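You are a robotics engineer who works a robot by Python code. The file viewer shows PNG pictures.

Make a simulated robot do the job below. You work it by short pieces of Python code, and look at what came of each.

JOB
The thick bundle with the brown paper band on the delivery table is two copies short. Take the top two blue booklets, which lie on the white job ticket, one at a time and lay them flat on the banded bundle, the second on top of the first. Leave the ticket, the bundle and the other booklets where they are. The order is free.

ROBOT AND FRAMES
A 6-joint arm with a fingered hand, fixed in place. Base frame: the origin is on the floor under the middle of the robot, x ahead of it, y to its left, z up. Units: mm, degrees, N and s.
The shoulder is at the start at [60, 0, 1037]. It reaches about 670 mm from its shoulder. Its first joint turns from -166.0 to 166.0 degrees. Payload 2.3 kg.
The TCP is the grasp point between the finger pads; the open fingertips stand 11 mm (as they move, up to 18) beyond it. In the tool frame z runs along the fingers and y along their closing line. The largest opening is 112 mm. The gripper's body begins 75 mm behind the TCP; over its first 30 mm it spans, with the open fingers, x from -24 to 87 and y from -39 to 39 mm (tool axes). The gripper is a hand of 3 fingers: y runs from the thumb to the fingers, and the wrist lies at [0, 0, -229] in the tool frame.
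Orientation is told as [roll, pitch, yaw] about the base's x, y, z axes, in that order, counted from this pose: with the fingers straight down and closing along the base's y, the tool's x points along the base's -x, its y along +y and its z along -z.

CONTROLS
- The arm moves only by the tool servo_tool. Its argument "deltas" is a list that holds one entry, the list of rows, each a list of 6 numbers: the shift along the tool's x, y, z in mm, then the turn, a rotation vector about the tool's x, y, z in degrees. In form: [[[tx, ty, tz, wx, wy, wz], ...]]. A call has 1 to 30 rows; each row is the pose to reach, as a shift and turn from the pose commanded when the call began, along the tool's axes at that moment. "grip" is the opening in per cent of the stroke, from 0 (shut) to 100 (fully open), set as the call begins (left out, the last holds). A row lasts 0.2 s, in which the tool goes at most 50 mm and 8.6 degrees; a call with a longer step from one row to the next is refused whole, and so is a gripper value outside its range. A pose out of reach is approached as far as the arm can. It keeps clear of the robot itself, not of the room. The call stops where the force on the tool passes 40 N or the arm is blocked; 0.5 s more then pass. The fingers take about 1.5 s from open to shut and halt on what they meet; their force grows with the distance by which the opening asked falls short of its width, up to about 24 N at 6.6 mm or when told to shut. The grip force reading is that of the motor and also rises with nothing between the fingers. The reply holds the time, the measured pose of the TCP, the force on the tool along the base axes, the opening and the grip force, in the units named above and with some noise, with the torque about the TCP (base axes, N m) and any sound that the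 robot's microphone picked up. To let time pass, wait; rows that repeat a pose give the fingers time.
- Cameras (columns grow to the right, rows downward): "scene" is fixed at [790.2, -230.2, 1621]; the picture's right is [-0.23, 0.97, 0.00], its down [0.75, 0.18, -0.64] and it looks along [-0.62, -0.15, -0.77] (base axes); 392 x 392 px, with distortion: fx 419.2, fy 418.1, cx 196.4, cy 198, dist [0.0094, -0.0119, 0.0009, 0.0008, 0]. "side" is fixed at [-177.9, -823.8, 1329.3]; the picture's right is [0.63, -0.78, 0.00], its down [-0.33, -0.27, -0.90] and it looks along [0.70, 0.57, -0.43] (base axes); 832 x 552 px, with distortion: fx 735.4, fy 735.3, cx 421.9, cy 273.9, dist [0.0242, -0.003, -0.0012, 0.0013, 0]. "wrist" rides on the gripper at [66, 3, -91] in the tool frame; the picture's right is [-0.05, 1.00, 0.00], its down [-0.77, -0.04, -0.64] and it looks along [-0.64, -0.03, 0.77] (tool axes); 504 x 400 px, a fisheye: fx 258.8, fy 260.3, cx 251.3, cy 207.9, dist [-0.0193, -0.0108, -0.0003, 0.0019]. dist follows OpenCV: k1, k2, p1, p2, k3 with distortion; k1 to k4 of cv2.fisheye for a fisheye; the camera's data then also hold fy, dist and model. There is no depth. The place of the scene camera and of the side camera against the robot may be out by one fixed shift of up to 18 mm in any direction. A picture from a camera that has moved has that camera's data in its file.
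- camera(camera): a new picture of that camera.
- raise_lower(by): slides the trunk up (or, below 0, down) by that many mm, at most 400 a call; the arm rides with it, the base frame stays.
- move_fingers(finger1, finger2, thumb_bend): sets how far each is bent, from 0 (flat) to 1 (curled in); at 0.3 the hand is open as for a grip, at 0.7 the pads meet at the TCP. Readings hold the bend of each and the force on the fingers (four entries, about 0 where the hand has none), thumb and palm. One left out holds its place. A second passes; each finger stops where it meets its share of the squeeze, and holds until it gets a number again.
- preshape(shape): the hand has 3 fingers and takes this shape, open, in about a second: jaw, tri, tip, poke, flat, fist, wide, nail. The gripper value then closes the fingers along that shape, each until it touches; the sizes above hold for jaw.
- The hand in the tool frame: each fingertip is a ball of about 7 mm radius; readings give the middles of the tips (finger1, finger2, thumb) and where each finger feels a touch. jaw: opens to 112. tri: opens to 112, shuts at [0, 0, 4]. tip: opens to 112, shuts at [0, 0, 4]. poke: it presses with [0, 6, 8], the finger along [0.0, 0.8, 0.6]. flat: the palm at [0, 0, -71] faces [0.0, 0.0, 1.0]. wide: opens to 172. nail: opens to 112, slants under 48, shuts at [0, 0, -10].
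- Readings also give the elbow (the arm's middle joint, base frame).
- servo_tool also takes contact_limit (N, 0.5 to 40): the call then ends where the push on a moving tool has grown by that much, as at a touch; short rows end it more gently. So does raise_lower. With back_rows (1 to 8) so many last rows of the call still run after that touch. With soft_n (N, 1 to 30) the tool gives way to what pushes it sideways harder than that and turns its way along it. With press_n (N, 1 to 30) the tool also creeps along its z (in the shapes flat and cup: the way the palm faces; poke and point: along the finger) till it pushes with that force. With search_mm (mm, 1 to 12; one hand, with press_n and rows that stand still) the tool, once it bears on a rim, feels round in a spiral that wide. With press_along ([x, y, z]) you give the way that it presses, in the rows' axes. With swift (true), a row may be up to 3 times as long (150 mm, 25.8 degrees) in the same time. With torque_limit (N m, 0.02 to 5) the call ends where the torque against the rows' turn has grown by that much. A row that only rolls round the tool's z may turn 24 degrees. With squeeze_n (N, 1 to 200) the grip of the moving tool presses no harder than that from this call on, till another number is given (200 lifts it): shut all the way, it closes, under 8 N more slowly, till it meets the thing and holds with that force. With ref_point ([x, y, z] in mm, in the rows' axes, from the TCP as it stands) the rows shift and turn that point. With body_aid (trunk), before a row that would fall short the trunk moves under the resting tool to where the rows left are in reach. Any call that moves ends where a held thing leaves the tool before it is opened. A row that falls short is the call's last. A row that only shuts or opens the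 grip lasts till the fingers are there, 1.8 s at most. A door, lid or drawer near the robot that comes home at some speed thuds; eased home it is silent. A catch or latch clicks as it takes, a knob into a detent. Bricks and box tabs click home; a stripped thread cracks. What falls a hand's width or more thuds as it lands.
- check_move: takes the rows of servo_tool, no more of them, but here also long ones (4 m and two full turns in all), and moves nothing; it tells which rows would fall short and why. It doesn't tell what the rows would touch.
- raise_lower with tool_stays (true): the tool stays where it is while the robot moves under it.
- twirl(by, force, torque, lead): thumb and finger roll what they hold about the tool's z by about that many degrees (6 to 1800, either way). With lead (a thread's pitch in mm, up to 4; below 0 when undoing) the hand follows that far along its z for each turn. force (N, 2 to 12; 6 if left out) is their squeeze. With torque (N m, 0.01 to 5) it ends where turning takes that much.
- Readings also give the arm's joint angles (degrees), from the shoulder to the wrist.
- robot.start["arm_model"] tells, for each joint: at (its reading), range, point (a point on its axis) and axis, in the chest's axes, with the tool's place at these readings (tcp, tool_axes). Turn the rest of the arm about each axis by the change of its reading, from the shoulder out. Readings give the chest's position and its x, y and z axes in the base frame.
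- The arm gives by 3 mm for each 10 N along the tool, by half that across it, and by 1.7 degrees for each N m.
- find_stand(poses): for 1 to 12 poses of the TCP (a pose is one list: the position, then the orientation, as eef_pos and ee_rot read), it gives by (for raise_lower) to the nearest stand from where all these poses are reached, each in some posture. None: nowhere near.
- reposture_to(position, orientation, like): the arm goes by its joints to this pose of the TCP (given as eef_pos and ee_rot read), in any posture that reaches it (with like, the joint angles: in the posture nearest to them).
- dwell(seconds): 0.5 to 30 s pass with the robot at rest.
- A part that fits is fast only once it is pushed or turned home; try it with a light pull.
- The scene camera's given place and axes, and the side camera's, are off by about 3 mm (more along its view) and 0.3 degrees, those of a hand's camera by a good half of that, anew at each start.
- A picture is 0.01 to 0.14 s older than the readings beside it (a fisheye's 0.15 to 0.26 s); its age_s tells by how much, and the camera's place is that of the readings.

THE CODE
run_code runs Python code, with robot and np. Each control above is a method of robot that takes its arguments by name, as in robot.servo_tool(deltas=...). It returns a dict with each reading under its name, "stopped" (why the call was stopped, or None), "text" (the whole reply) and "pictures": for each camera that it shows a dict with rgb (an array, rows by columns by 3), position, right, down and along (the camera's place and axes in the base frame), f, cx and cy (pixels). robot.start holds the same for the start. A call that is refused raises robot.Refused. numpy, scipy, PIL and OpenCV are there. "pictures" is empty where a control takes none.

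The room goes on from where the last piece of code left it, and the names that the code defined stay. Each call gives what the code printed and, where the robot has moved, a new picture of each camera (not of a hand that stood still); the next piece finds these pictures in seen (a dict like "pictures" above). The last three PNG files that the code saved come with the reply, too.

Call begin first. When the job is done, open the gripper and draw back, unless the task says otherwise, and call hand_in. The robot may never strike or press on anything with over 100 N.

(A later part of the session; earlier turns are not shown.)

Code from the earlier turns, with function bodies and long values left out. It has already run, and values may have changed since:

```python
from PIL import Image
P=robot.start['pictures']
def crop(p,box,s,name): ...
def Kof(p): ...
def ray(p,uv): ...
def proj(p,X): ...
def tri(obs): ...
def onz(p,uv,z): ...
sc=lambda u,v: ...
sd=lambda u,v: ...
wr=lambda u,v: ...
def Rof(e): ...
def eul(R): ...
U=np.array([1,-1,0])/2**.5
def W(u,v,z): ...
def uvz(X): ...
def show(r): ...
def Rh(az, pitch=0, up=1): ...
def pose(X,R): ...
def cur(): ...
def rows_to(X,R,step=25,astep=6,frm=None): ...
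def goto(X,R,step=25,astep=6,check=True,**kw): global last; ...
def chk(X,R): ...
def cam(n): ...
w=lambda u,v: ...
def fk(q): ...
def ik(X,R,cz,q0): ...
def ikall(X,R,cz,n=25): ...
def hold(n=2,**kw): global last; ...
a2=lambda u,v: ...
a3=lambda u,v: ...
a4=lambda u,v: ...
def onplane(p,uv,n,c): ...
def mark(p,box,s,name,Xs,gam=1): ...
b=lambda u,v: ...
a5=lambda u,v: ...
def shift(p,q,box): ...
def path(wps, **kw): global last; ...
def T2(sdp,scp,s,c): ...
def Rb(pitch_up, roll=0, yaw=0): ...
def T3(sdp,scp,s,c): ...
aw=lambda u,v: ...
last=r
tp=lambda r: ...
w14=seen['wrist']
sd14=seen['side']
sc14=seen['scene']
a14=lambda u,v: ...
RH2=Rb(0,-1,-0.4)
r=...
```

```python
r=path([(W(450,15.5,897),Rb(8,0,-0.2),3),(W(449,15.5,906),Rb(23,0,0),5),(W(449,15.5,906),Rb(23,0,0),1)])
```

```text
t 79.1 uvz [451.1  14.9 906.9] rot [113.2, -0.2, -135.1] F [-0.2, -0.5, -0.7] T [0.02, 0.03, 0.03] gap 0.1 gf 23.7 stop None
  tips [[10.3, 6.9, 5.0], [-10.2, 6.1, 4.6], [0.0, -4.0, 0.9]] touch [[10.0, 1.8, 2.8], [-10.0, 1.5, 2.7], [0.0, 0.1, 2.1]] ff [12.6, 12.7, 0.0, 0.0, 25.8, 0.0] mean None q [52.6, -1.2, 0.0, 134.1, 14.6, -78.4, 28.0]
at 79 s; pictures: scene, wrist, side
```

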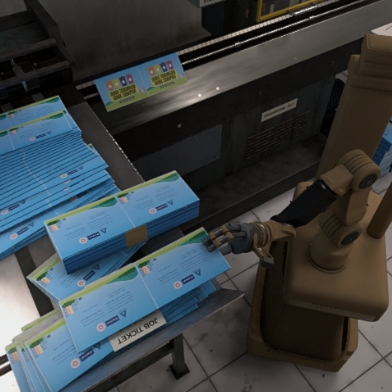

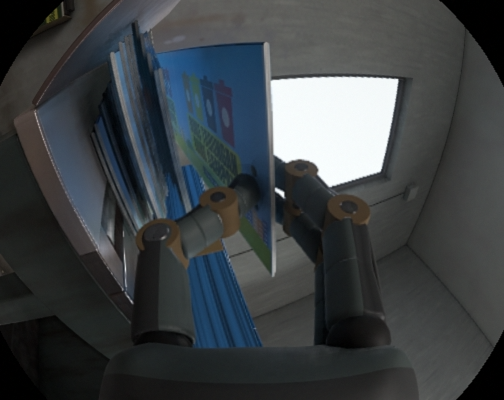

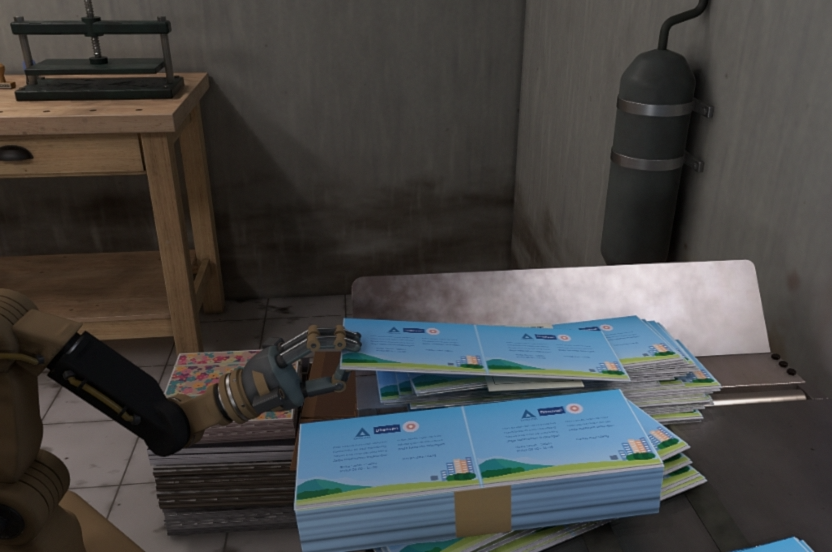

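```python
w15=seen['wrist'];sd15=seen['side'];sc15=seen['scene']
mark(sd15,(280,290,680,552),4,'b.png',[],.8)
mark(sc15,(30,160,270,370),5,'c.png',[],.8)
print('bundle',shift(P['side'],sd15,(455,490,530,530)))
```

```text
bundle (-8.25, 3.75, 0.99)
at 79 s; pictures: b.png, c.png
```

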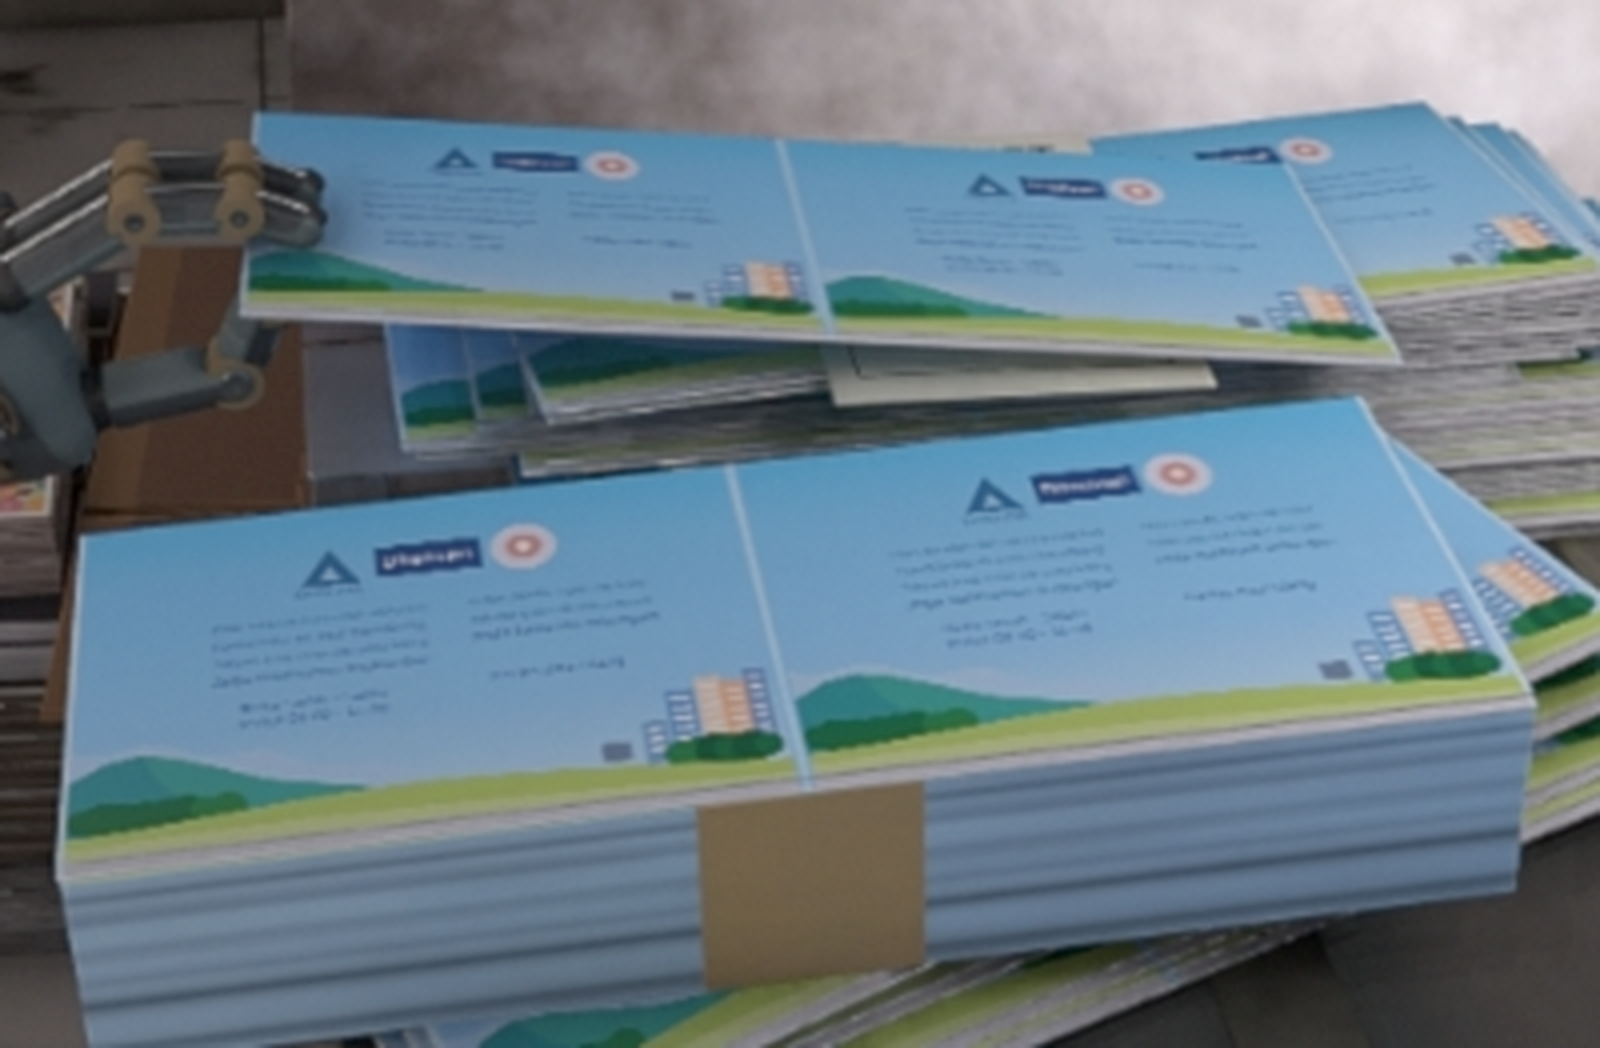

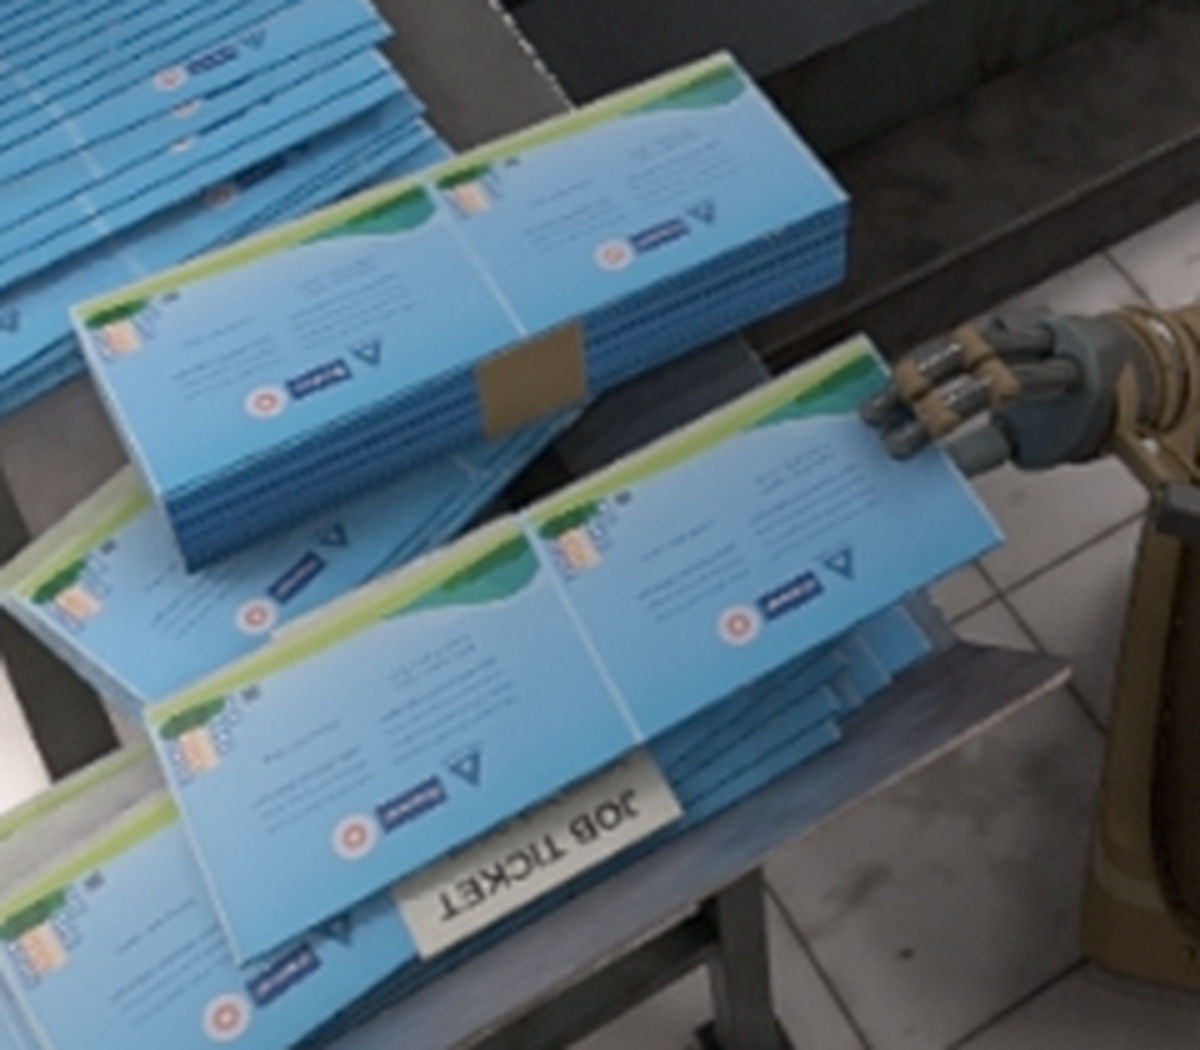

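```python
r=path([(W(450,15,902),Rb(32,0,0),4),(W(450,15,902),Rb(32,0,0),2)])
print(r['bend'])
```

```text
t 80.3 uvz [448.7  15.6 902.1] rot [121.9, 0.0, -135.3] F [-0.7, 0.4, 0.4] T [0.03, 0.03, 0.01] gap 0.0 gf 24.1 stop None
  tips [[10.3, 6.9, 5.0], [-10.2, 6.1, 4.6], [0.0, -4.0, 0.9]] touch [[9.7, 2.1, 3.1], [-9.8, 2.5, 2.8], [0.6, -1.1, 3.6]] ff [13.2, 13.1, 0.0, 0.0, 26.7, 0.0] mean [0.06, -0.17, -0.16] q [52.0, 8.4, 0.0, 134.3, 26.0, -102.2, 35.9]
[0.7, 0.7, 0.71]
at 80 s; pictures: scene, wrist, side
```

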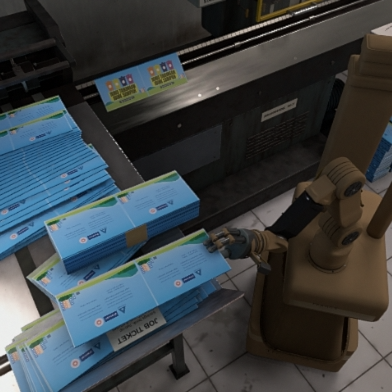

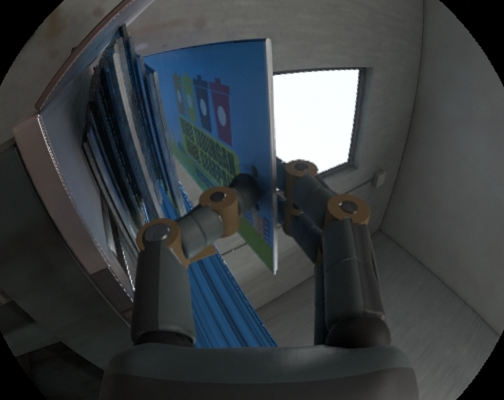

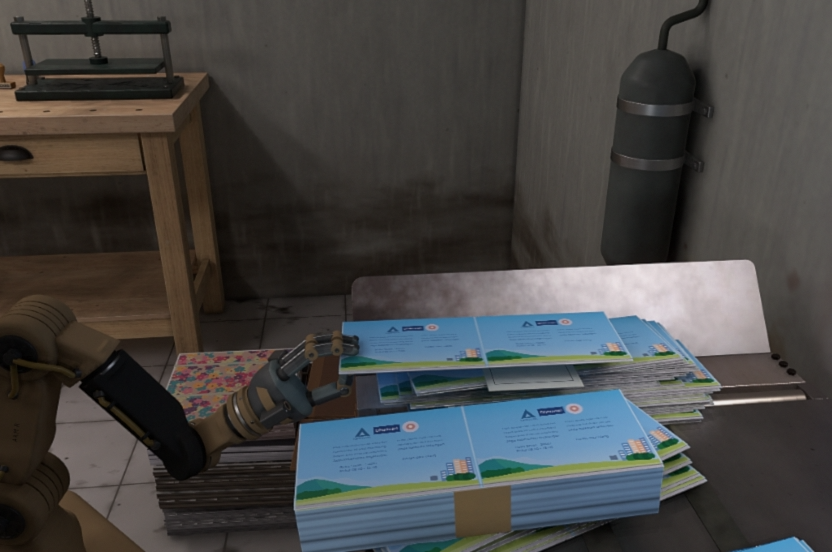

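```python
w16=seen['wrist'];sd16=seen['side'];sc16=seen['scene']
r=path([(W(445,15,920),Rb(35,0,0),3),(W(445,15,920),Rb(35,0,0),1)])
wa=cam('wrist')
r=robot.dwell(seconds=1.5);last=r;print(r['fingertips'],r['finger forces'],r['mean force'])
wb=cam('wrist')
im=Image.new('RGB',(3*520,1080))
for i,p in enumerate((w16,wa,wb)):
    im.paste(Image.fromarray(p['rgb']).crop((160,20,290,290)).resize((520,1080),Image.LANCZOS).point(lambda x:255*(x/255)**.7),(520*i,0))
im.save('a.png')
```

```text
t 81.4 uvz [446.2  14.4 920.1] rot [124.9, 0.2, -134.6] F [-0.2, -0.5, -0.6] T [0.03, 0.01, 0.0] gap 0.0 gf 23.3 stop None
  tips [[10.3, 6.9, 5.0], [-10.2, 6.1, 4.6], [0.0, -4.0, 0.9]] touch [[9.9, 2.8, 3.0], [-10.4, 2.1, 2.5], [-0.2, 0.2, 2.9]] ff [13.3, 13.4, 0.0, 0.0, 27.1, 0.1] mean None q [52.4, 7.7, 0.0, 132.4, 25.9, -102.7, 37.3]
[[10.0, 4.4, 5.4], [-10.2, 6.1, 4.6], [0.0, -4.0, 0.9]] [13.6, 13.5, 0.0, 0.0, 27.3, 0.0] [-0.03, 0.06, -0.29]
at 83 s; pictures: scene, wrist, side, a.png
```

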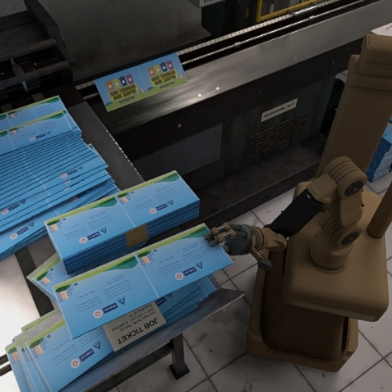

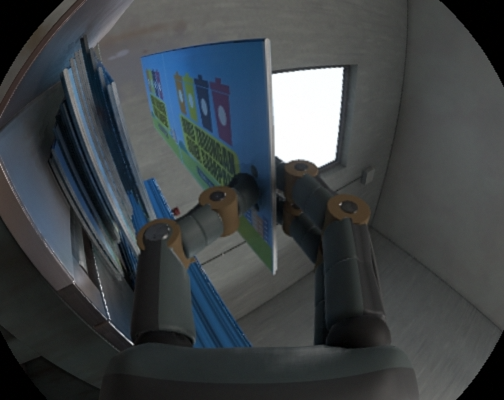

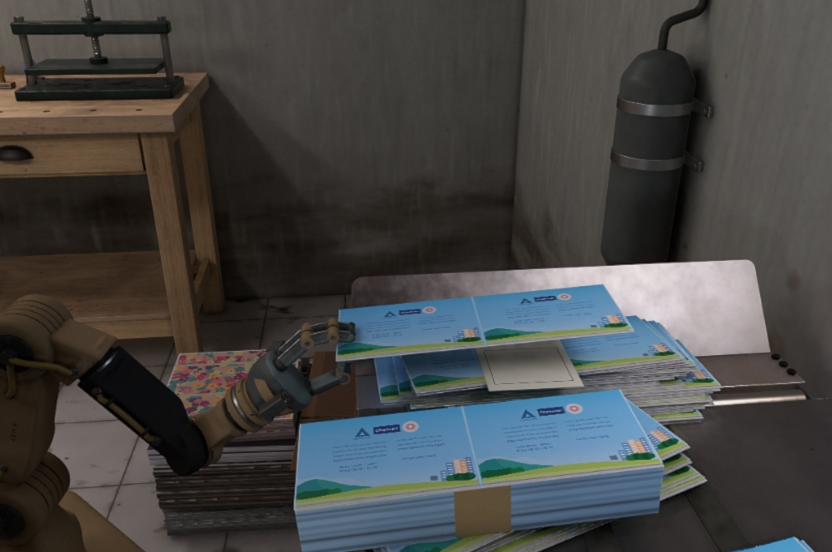

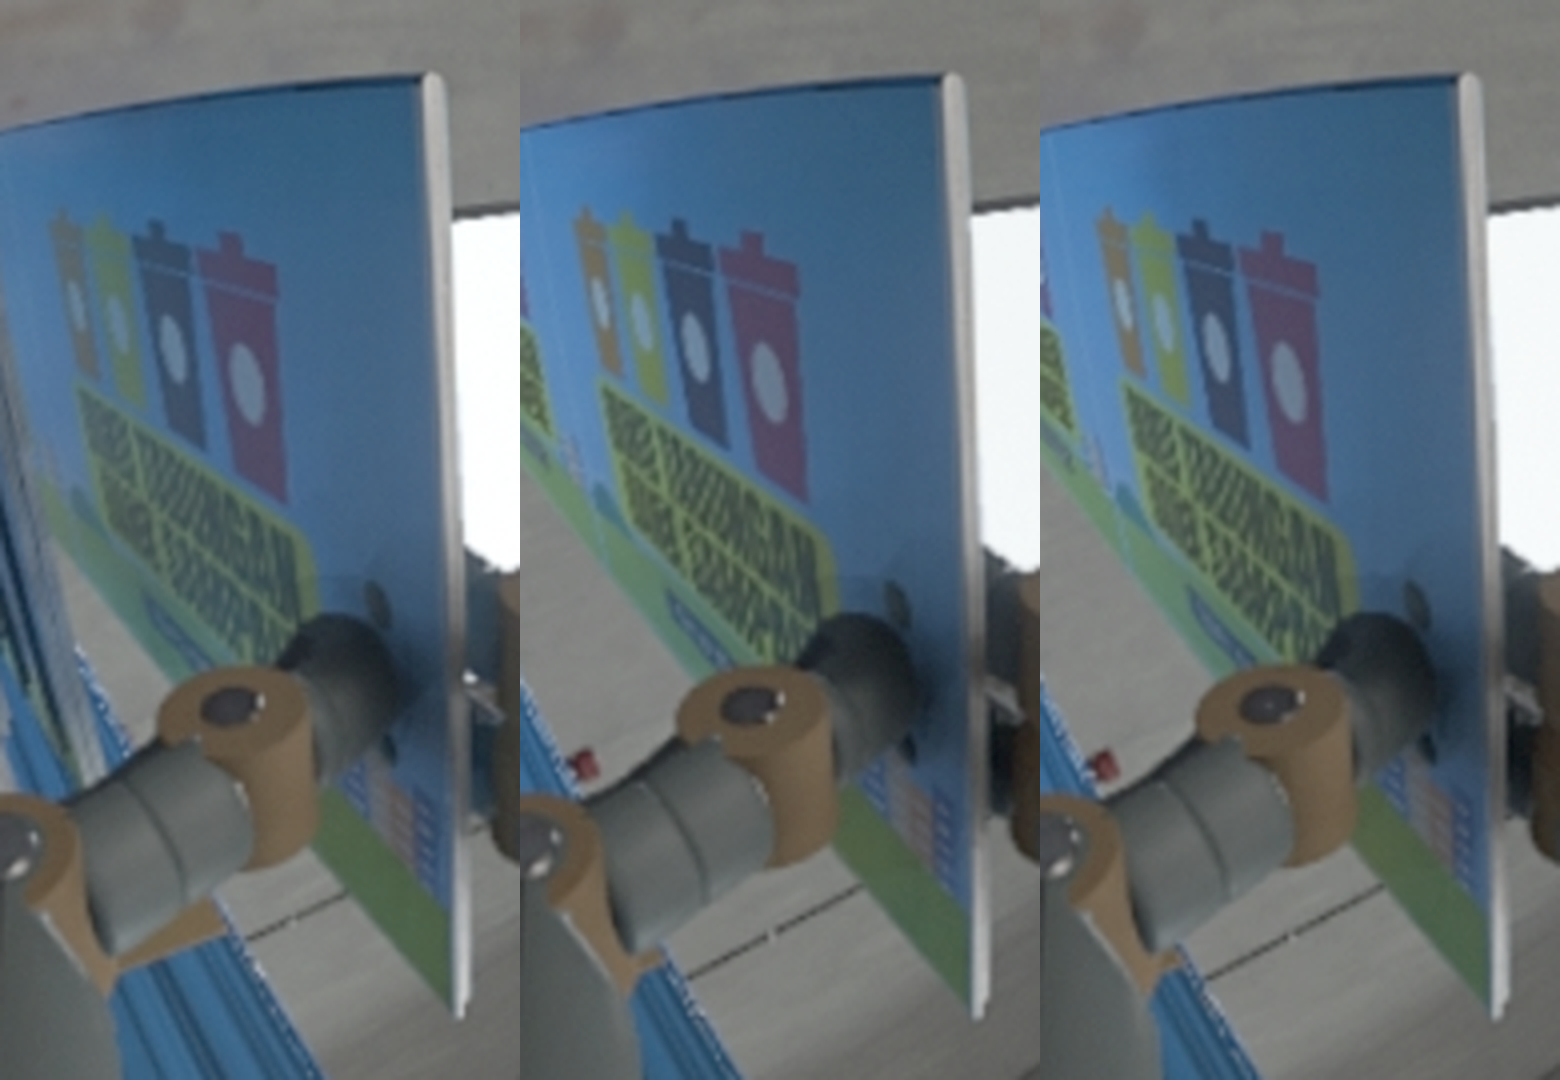

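```python
w17=seen['wrist'];sd17=seen['side'];sc17=seen['scene']
mark(sd17,(280,270,680,552),4,'b.png',[],.8)
mark(sc17,(30,160,270,370),5,'c.png',[],.8)
print('bundle',shift(P['side'],sd17,(455,490,530,530)))
q=last['joint angles']
for (u,v,z,p) in [(420,15,950,-35),(390,-80,950,-35),(375,-161,950,-35),(375,-161,895,-35),(375,-161,895,-5)]:
    q,e=ik(W(u,v,z),Rh(-45,p,1),709,q);pp=fk(q)[2];print((u,v,z,p),q,round(e,1),'elbow',uvz(pp[2]+[0,1,709]),'wrist',uvz(pp[4]+[0,1,709]))
```

```text
bundle (-8.5, 4.0, 0.99)
(420, 15, 950, -35) [ 53.3  -3.6   0.  136.   20.8 -93.   34.1] 0.0 elbow [ 58.3  40.6 939.2] wrist [232.6  15.1 818.8]
(390, -80, 950, -35) [  82.6   -1.3    0.   133.4    1.6 -101.9   58.7] 0.0 elbow [ 62.6  27.8 938.4] wrist [202.7 -80.  818.8]
(375, -161, 950, -35) [  99.6    9.6    0.   119.8   -6.7 -109.3   74.3] 0.0 elbow [ 82.1 -12.2 929.6] wrist [ 187.7 -161.   818.8]
(375, -161, 895, -35) [  99.6   18.5    0.   125.3    1.3 -125.3   73.4] 0.0 elbow [101.4 -39.4 916.5] wrist [ 187.7 -161.   763.8]
(375, -161, 895, -5) [107.9  -1.2   0.  116.5 -49.9 -80.7  83.1] 0.0 elbow [ 54.4  20.5 938.4] wrist [ 147.2 -161.   875.1]
at 83 s; pictures: b.png, c.png
```

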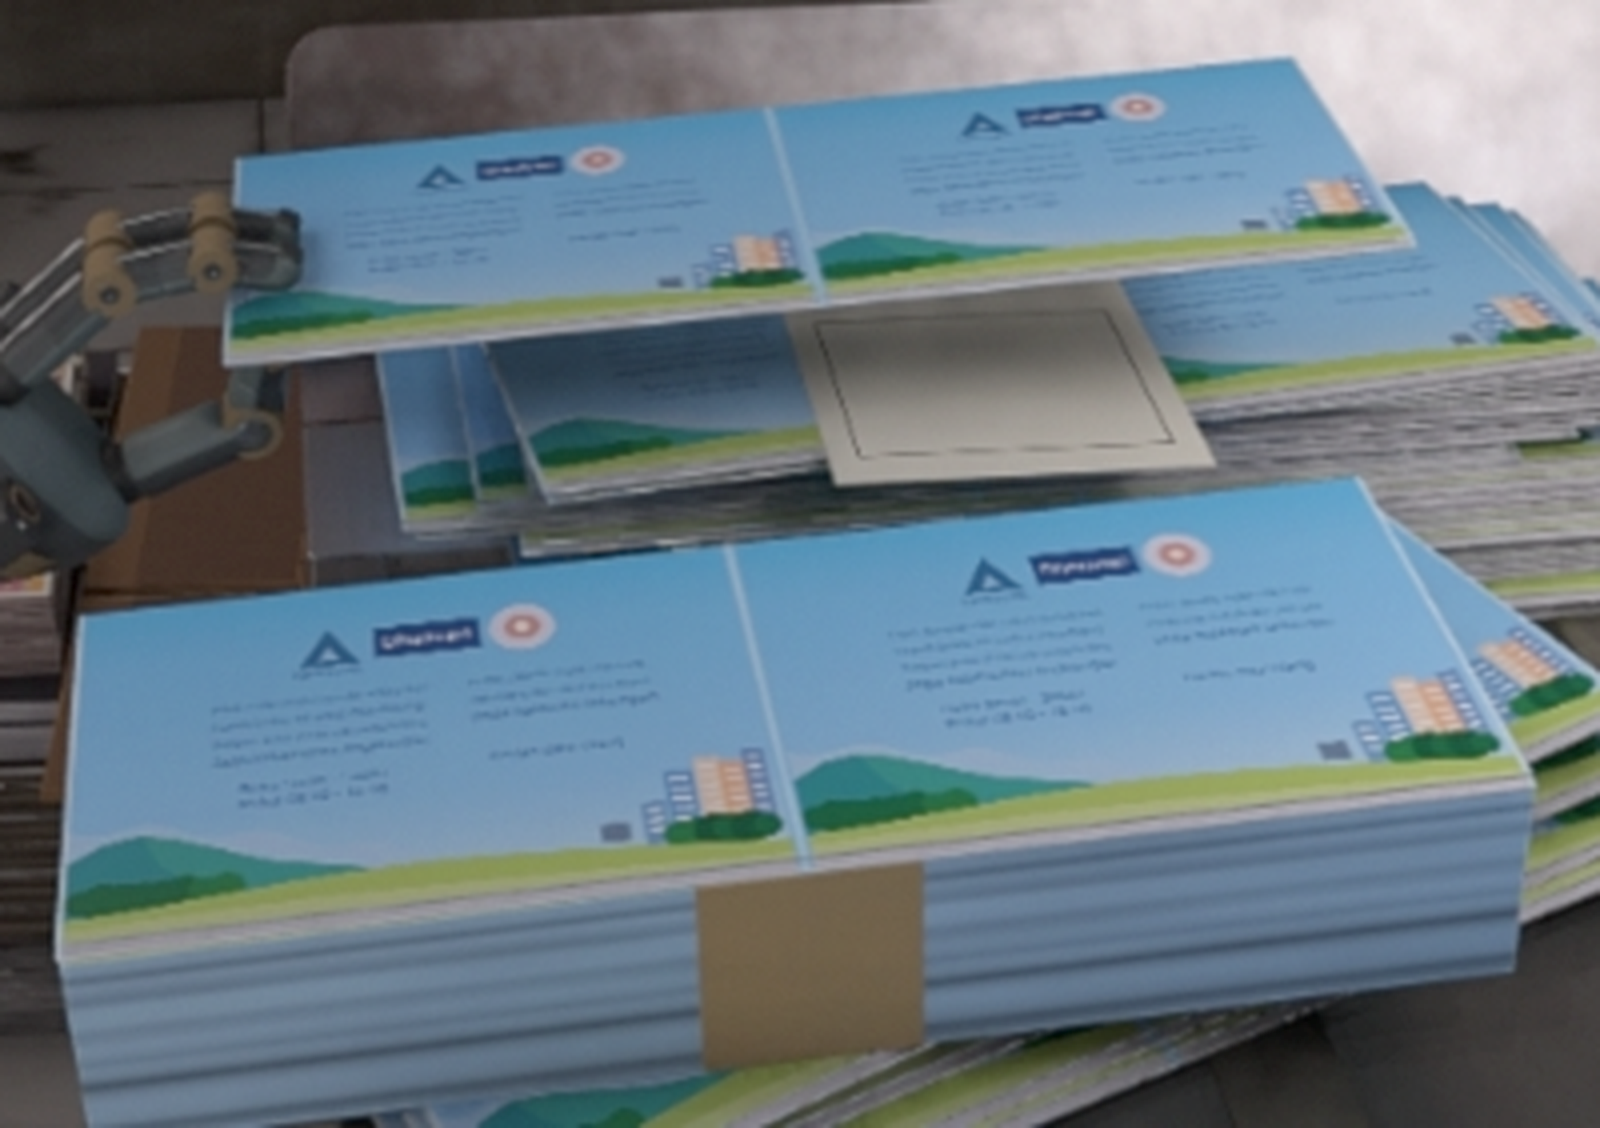

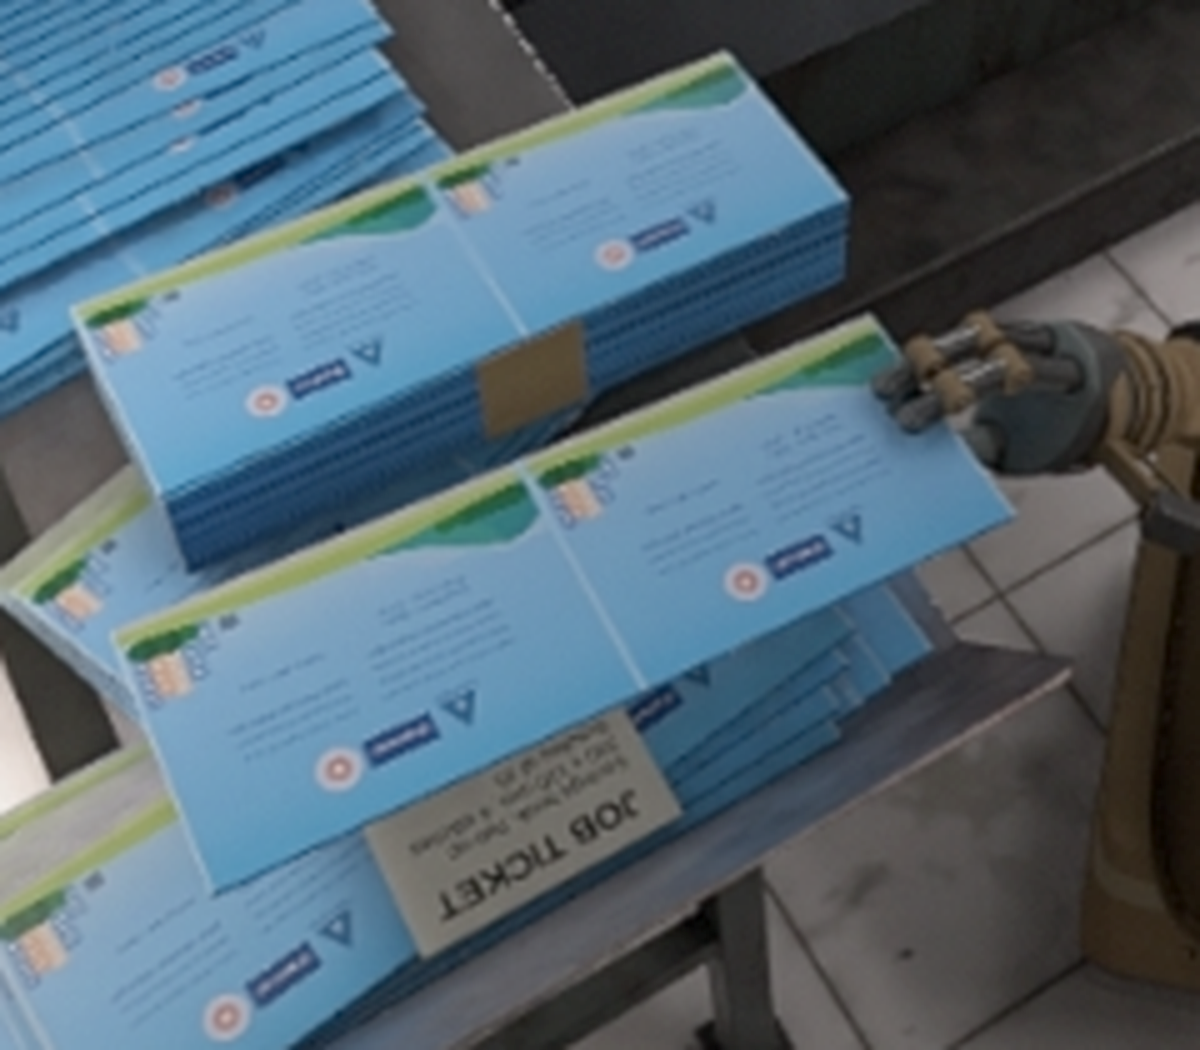

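```python
M={}
for k,(s,c) in {'A':((223,357),(870,312)),'B':((236,159),(1018,512)),'C':((1416,241),(110,634)),'D':((1294,57),(214,891)),
 'bA':((57,948),(725,50)),'bB':((80,616),(850,198)),'bC':((1532,776),(72,307)),'bD':((1359,477),(162,495))}.items():
    M[k],e=T2(sd17,sc17,(s[0],s[1]-80),c);print(k,M[k],e)
n=(M['A']+M['B'])/2;f=(M['C']+M['D'])/2;bn=(M['bA']+M['bB'])/2;bf=(M['bC']+M['bD'])/2
ang=lambda a,b,i:np.degrees(np.arctan2(b[i]-a[i],b[0]-a[0]))
print('held yaw,pitch',ang(n,f,1),ang(n,f,2),'bundle',ang(bn,bf,1),ang(bn,bf,2),'near end - tcp',n-uvz(last['eef_pos']),bn)
```

```text
A [432.  -32.8 923.4] 0.1
B [435.3  78.8 923.4] 0.4
C [751.2 -42.3 944.9] 0.2
D [754.1  67.6 946.1] 0.6
bA [ 396.1 -218.9  895.6] 0.3
bB [ 395.6 -107.1  897.9] 0.3
bC [ 714.5 -219.   913.8] 0.1
bD [ 714.9 -108.4  916.5] 0.4
held yaw,pitch -1.8612972604977247 3.9612798488159737 bundle -0.13131476210520174 3.3037784314820358 near end - tcp [-12.6   8.6   3.4] [ 395.8 -163.   896.7]
at 83 s; pictures: none, as the robot has not moved
```

```python
RP2=Rb(35,1,1.4)
r=path([(W(430,10,952),Rb(35,0,0.4),4),(W(385,-90,955),RP2,7),(W(376,-171.3,950),RP2,6),(W(376,-171.3,915),RP2,5)])
```

```text
t 87.6 uvz [ 376.5 -171.   916.2] rot [125.1, 0.9, -133.9] F [0.5, -1.1, -0.2] T [0.03, 0.02, 0.03] gap 0.0 gf 23.8 stop None
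  tips [[9.9, 4.7, 3.5], [-9.8, 5.3, 3.9], [-0.7, -6.0, 2.0]] touch [[10.4, 1.0, 3.3], [-10.5, 0.8, 3.3], [0.3, -0.5, 3.2]] ff [13.8, 14.1, 0.0, 0.1, 28.0, 0.1] mean None q [100.6, 16.7, 0.0, 120.7, -2.8, -119.1, 75.7]
at 88 s; pictures: scene, wrist, side
```

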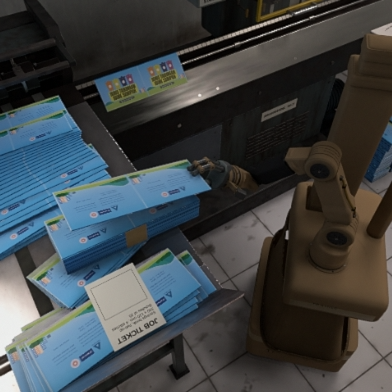

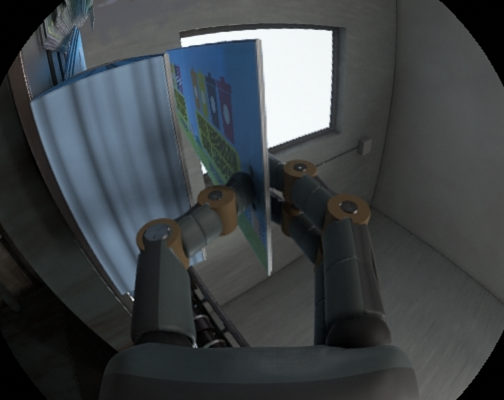

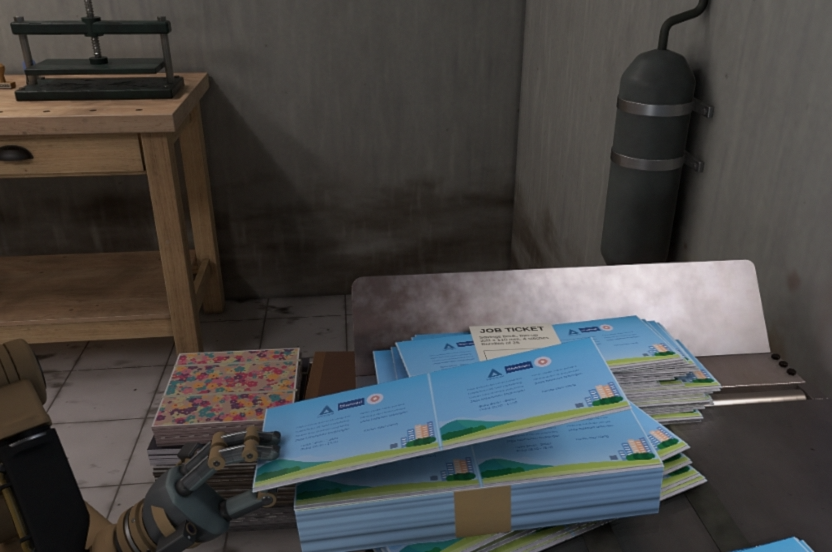

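```python
w18=seen['wrist'];sd18=seen['side'];sc18=seen['scene']
mark(sd18,(250,350,690,552),4,'b.png',[],.8)
mark(sc18,(30,140,230,290),7,'c.png',[],.8)
print('bundle',shift(P['side'],sd18,(455,490,530,530)))
```

```text
bundle (-8.5, 4.0, 0.99)
at 88 s; pictures: b.png, c.png
```

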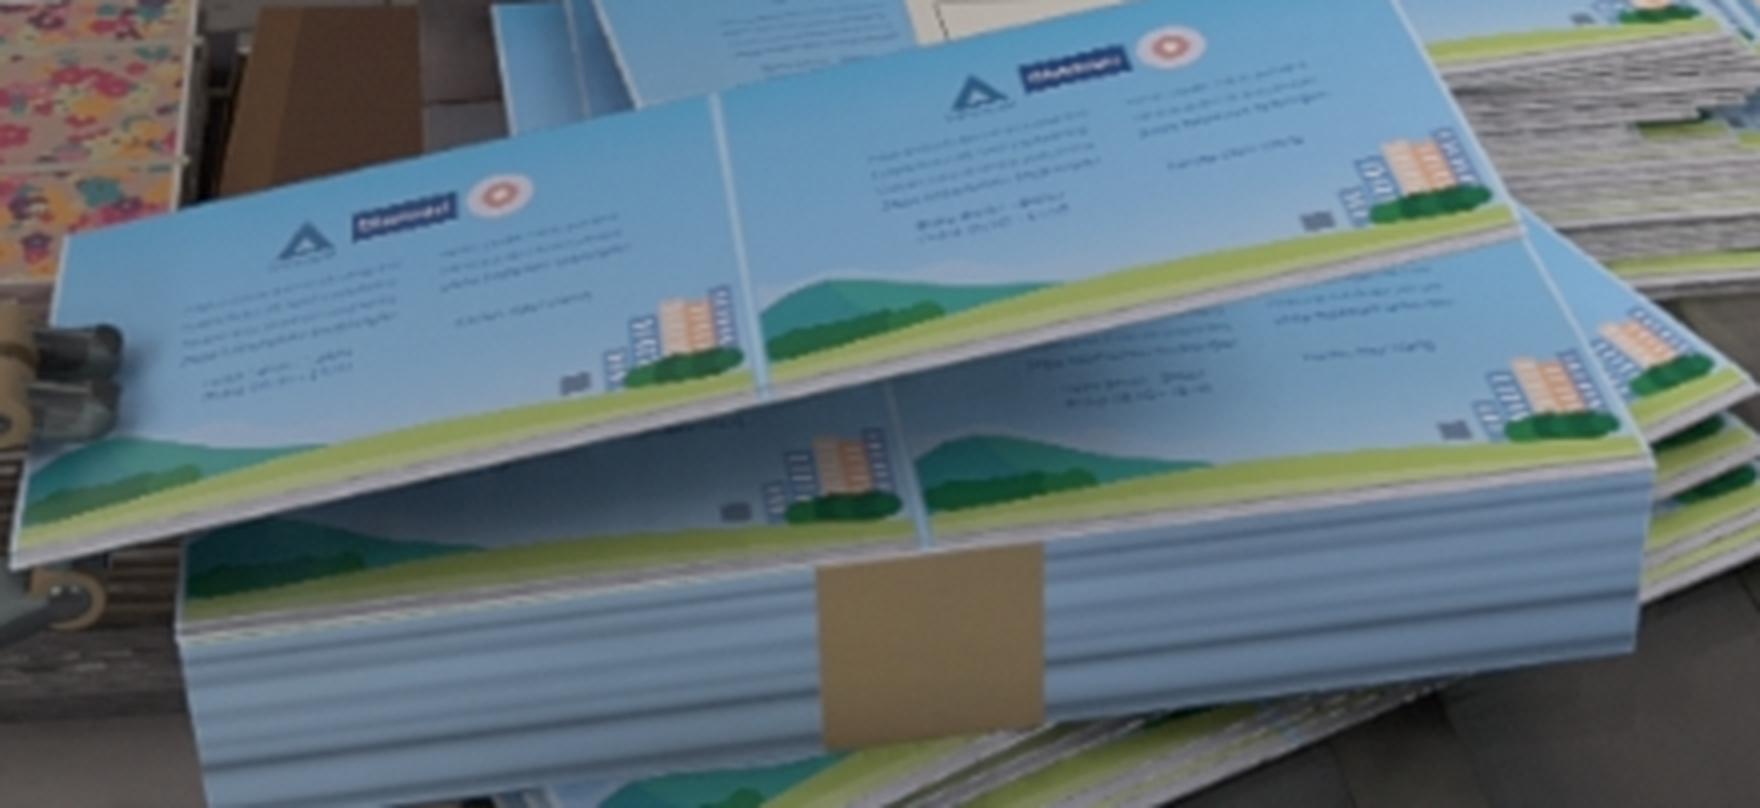

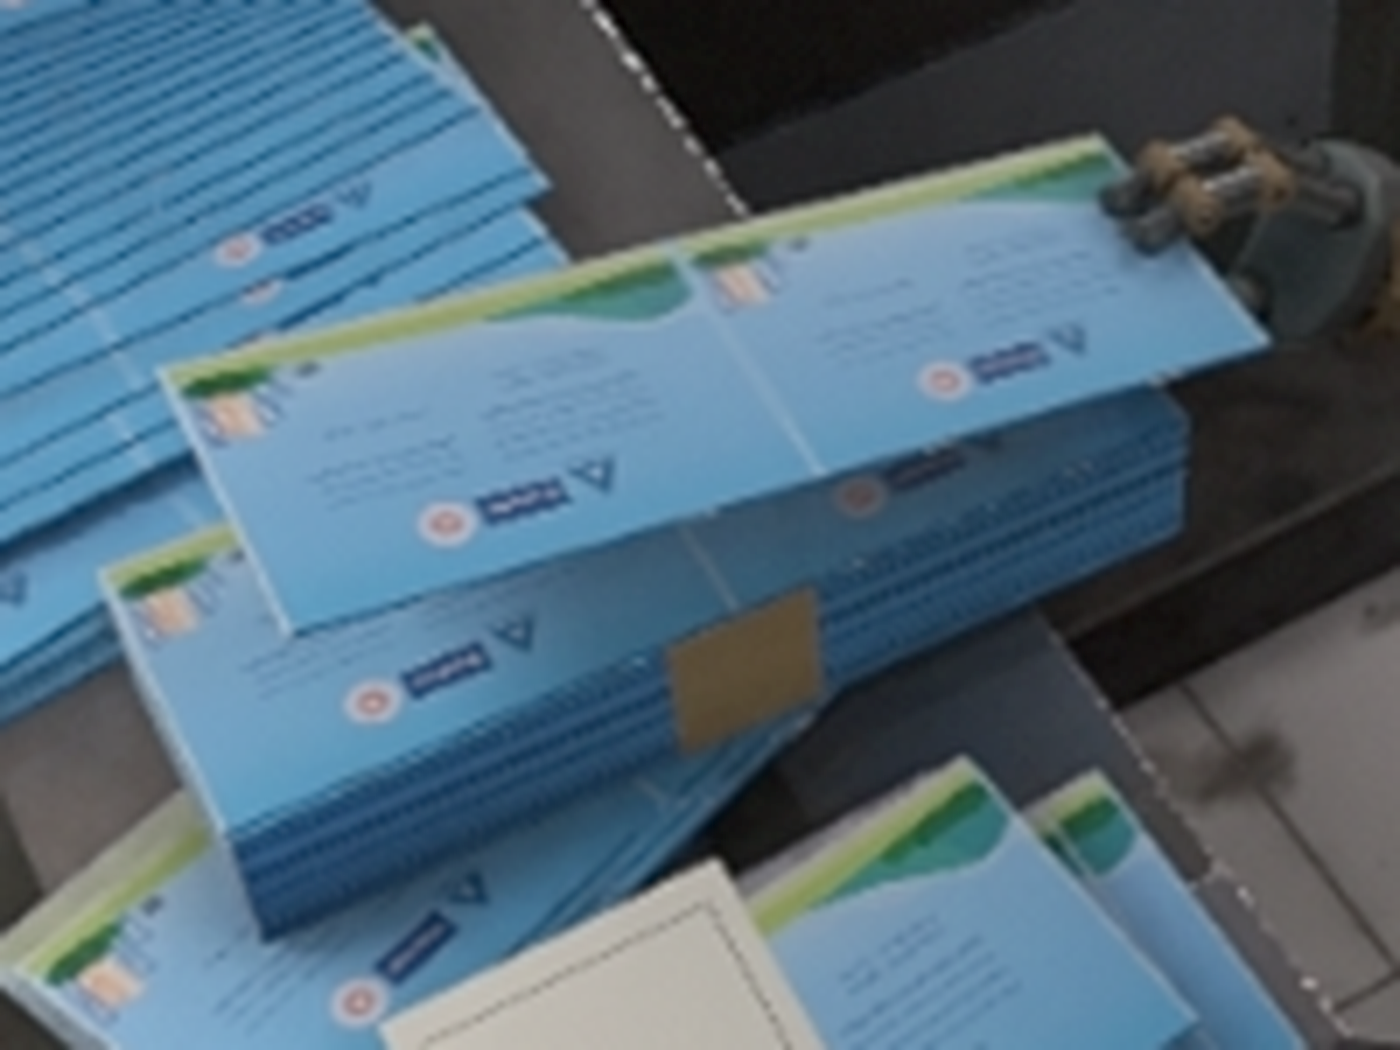

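```python
M={}
for k,(s,c) in {'A':((11,556),(1099,132)),'B':((66,237),(1272,345)),'C':((1527,224),(157,368)),'D':((1368,-50),(290,637))}.items():
    M[k],e=T3(sd18,sc18,s,c);print(k,M[k],e)
n=(M['A']+M['B'])/2;f=(M['C']+M['D'])/2
print('held yaw,pitch',ang(n,f,1),ang(n,f,2),ang(M['A'],M['C'],1),'near end - tcp',n-uvz(last['eef_pos']),n,bn)
```

```text
A [ 363.2 -217.5  917.1] 0.1
B [ 365.2 -105.8  916.7] 0.0
C [ 676.8 -223.4  980.6] 0.0
D [ 678.9 -112.2  980.9] 0.2
held yaw,pitch -1.1241877401257803 11.515944770631263 -1.0780312797573486 near end - tcp [-12.3   9.4   0.7] [ 364.2 -161.6  916.9] [ 395.8 -163.   896.7]
at 88 s; pictures: none, as the robot has not moved
```

```python
r=path([(W(376.5,-172.2,908),Rb(27.5,1.2,2.2),3),(W(376.5,-172.2,896.5),Rb(26,1.2,2.2),3),(W(376.5,-172.2,895.8),Rb(5,1.2,2.2),6),(W(376.5,-172.2,895.8),Rb(5,1.2,2.2),2)])
sd19=cam('side');sc19=cam('scene')
mark(sd19,(250,350,690,552),4,'b.png',[],.8)
mark(sc19,(30,140,230,290),7,'c.png',[],.8)
```

```text
t 90.4 uvz [ 375.3 -171.3  895. ] rot [95.0, 1.3, -132.5] F [0.0, 0.2, 2.4] T [0.01, 0.04, -0.02] gap 0.0 gf 23.7 stop None
  tips [[9.9, 2.6, 3.1], [-10.4, 2.7, 2.6], [-0.6, -6.6, 4.6]] touch [[10.3, -0.5, 3.6], [-10.5, -0.9, 3.3], [0.2, -2.8, 2.7]] ff [11.1, 12.0, 0.1, 0.0, 21.1, 0.1] mean [-0.37, -0.14, 1.66] q [109.5, 3.1, 0.0, 111.4, -50.9, -84.6, 87.9]
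at 90 s; pictures: scene, wrist, side, b.png, c.png
```

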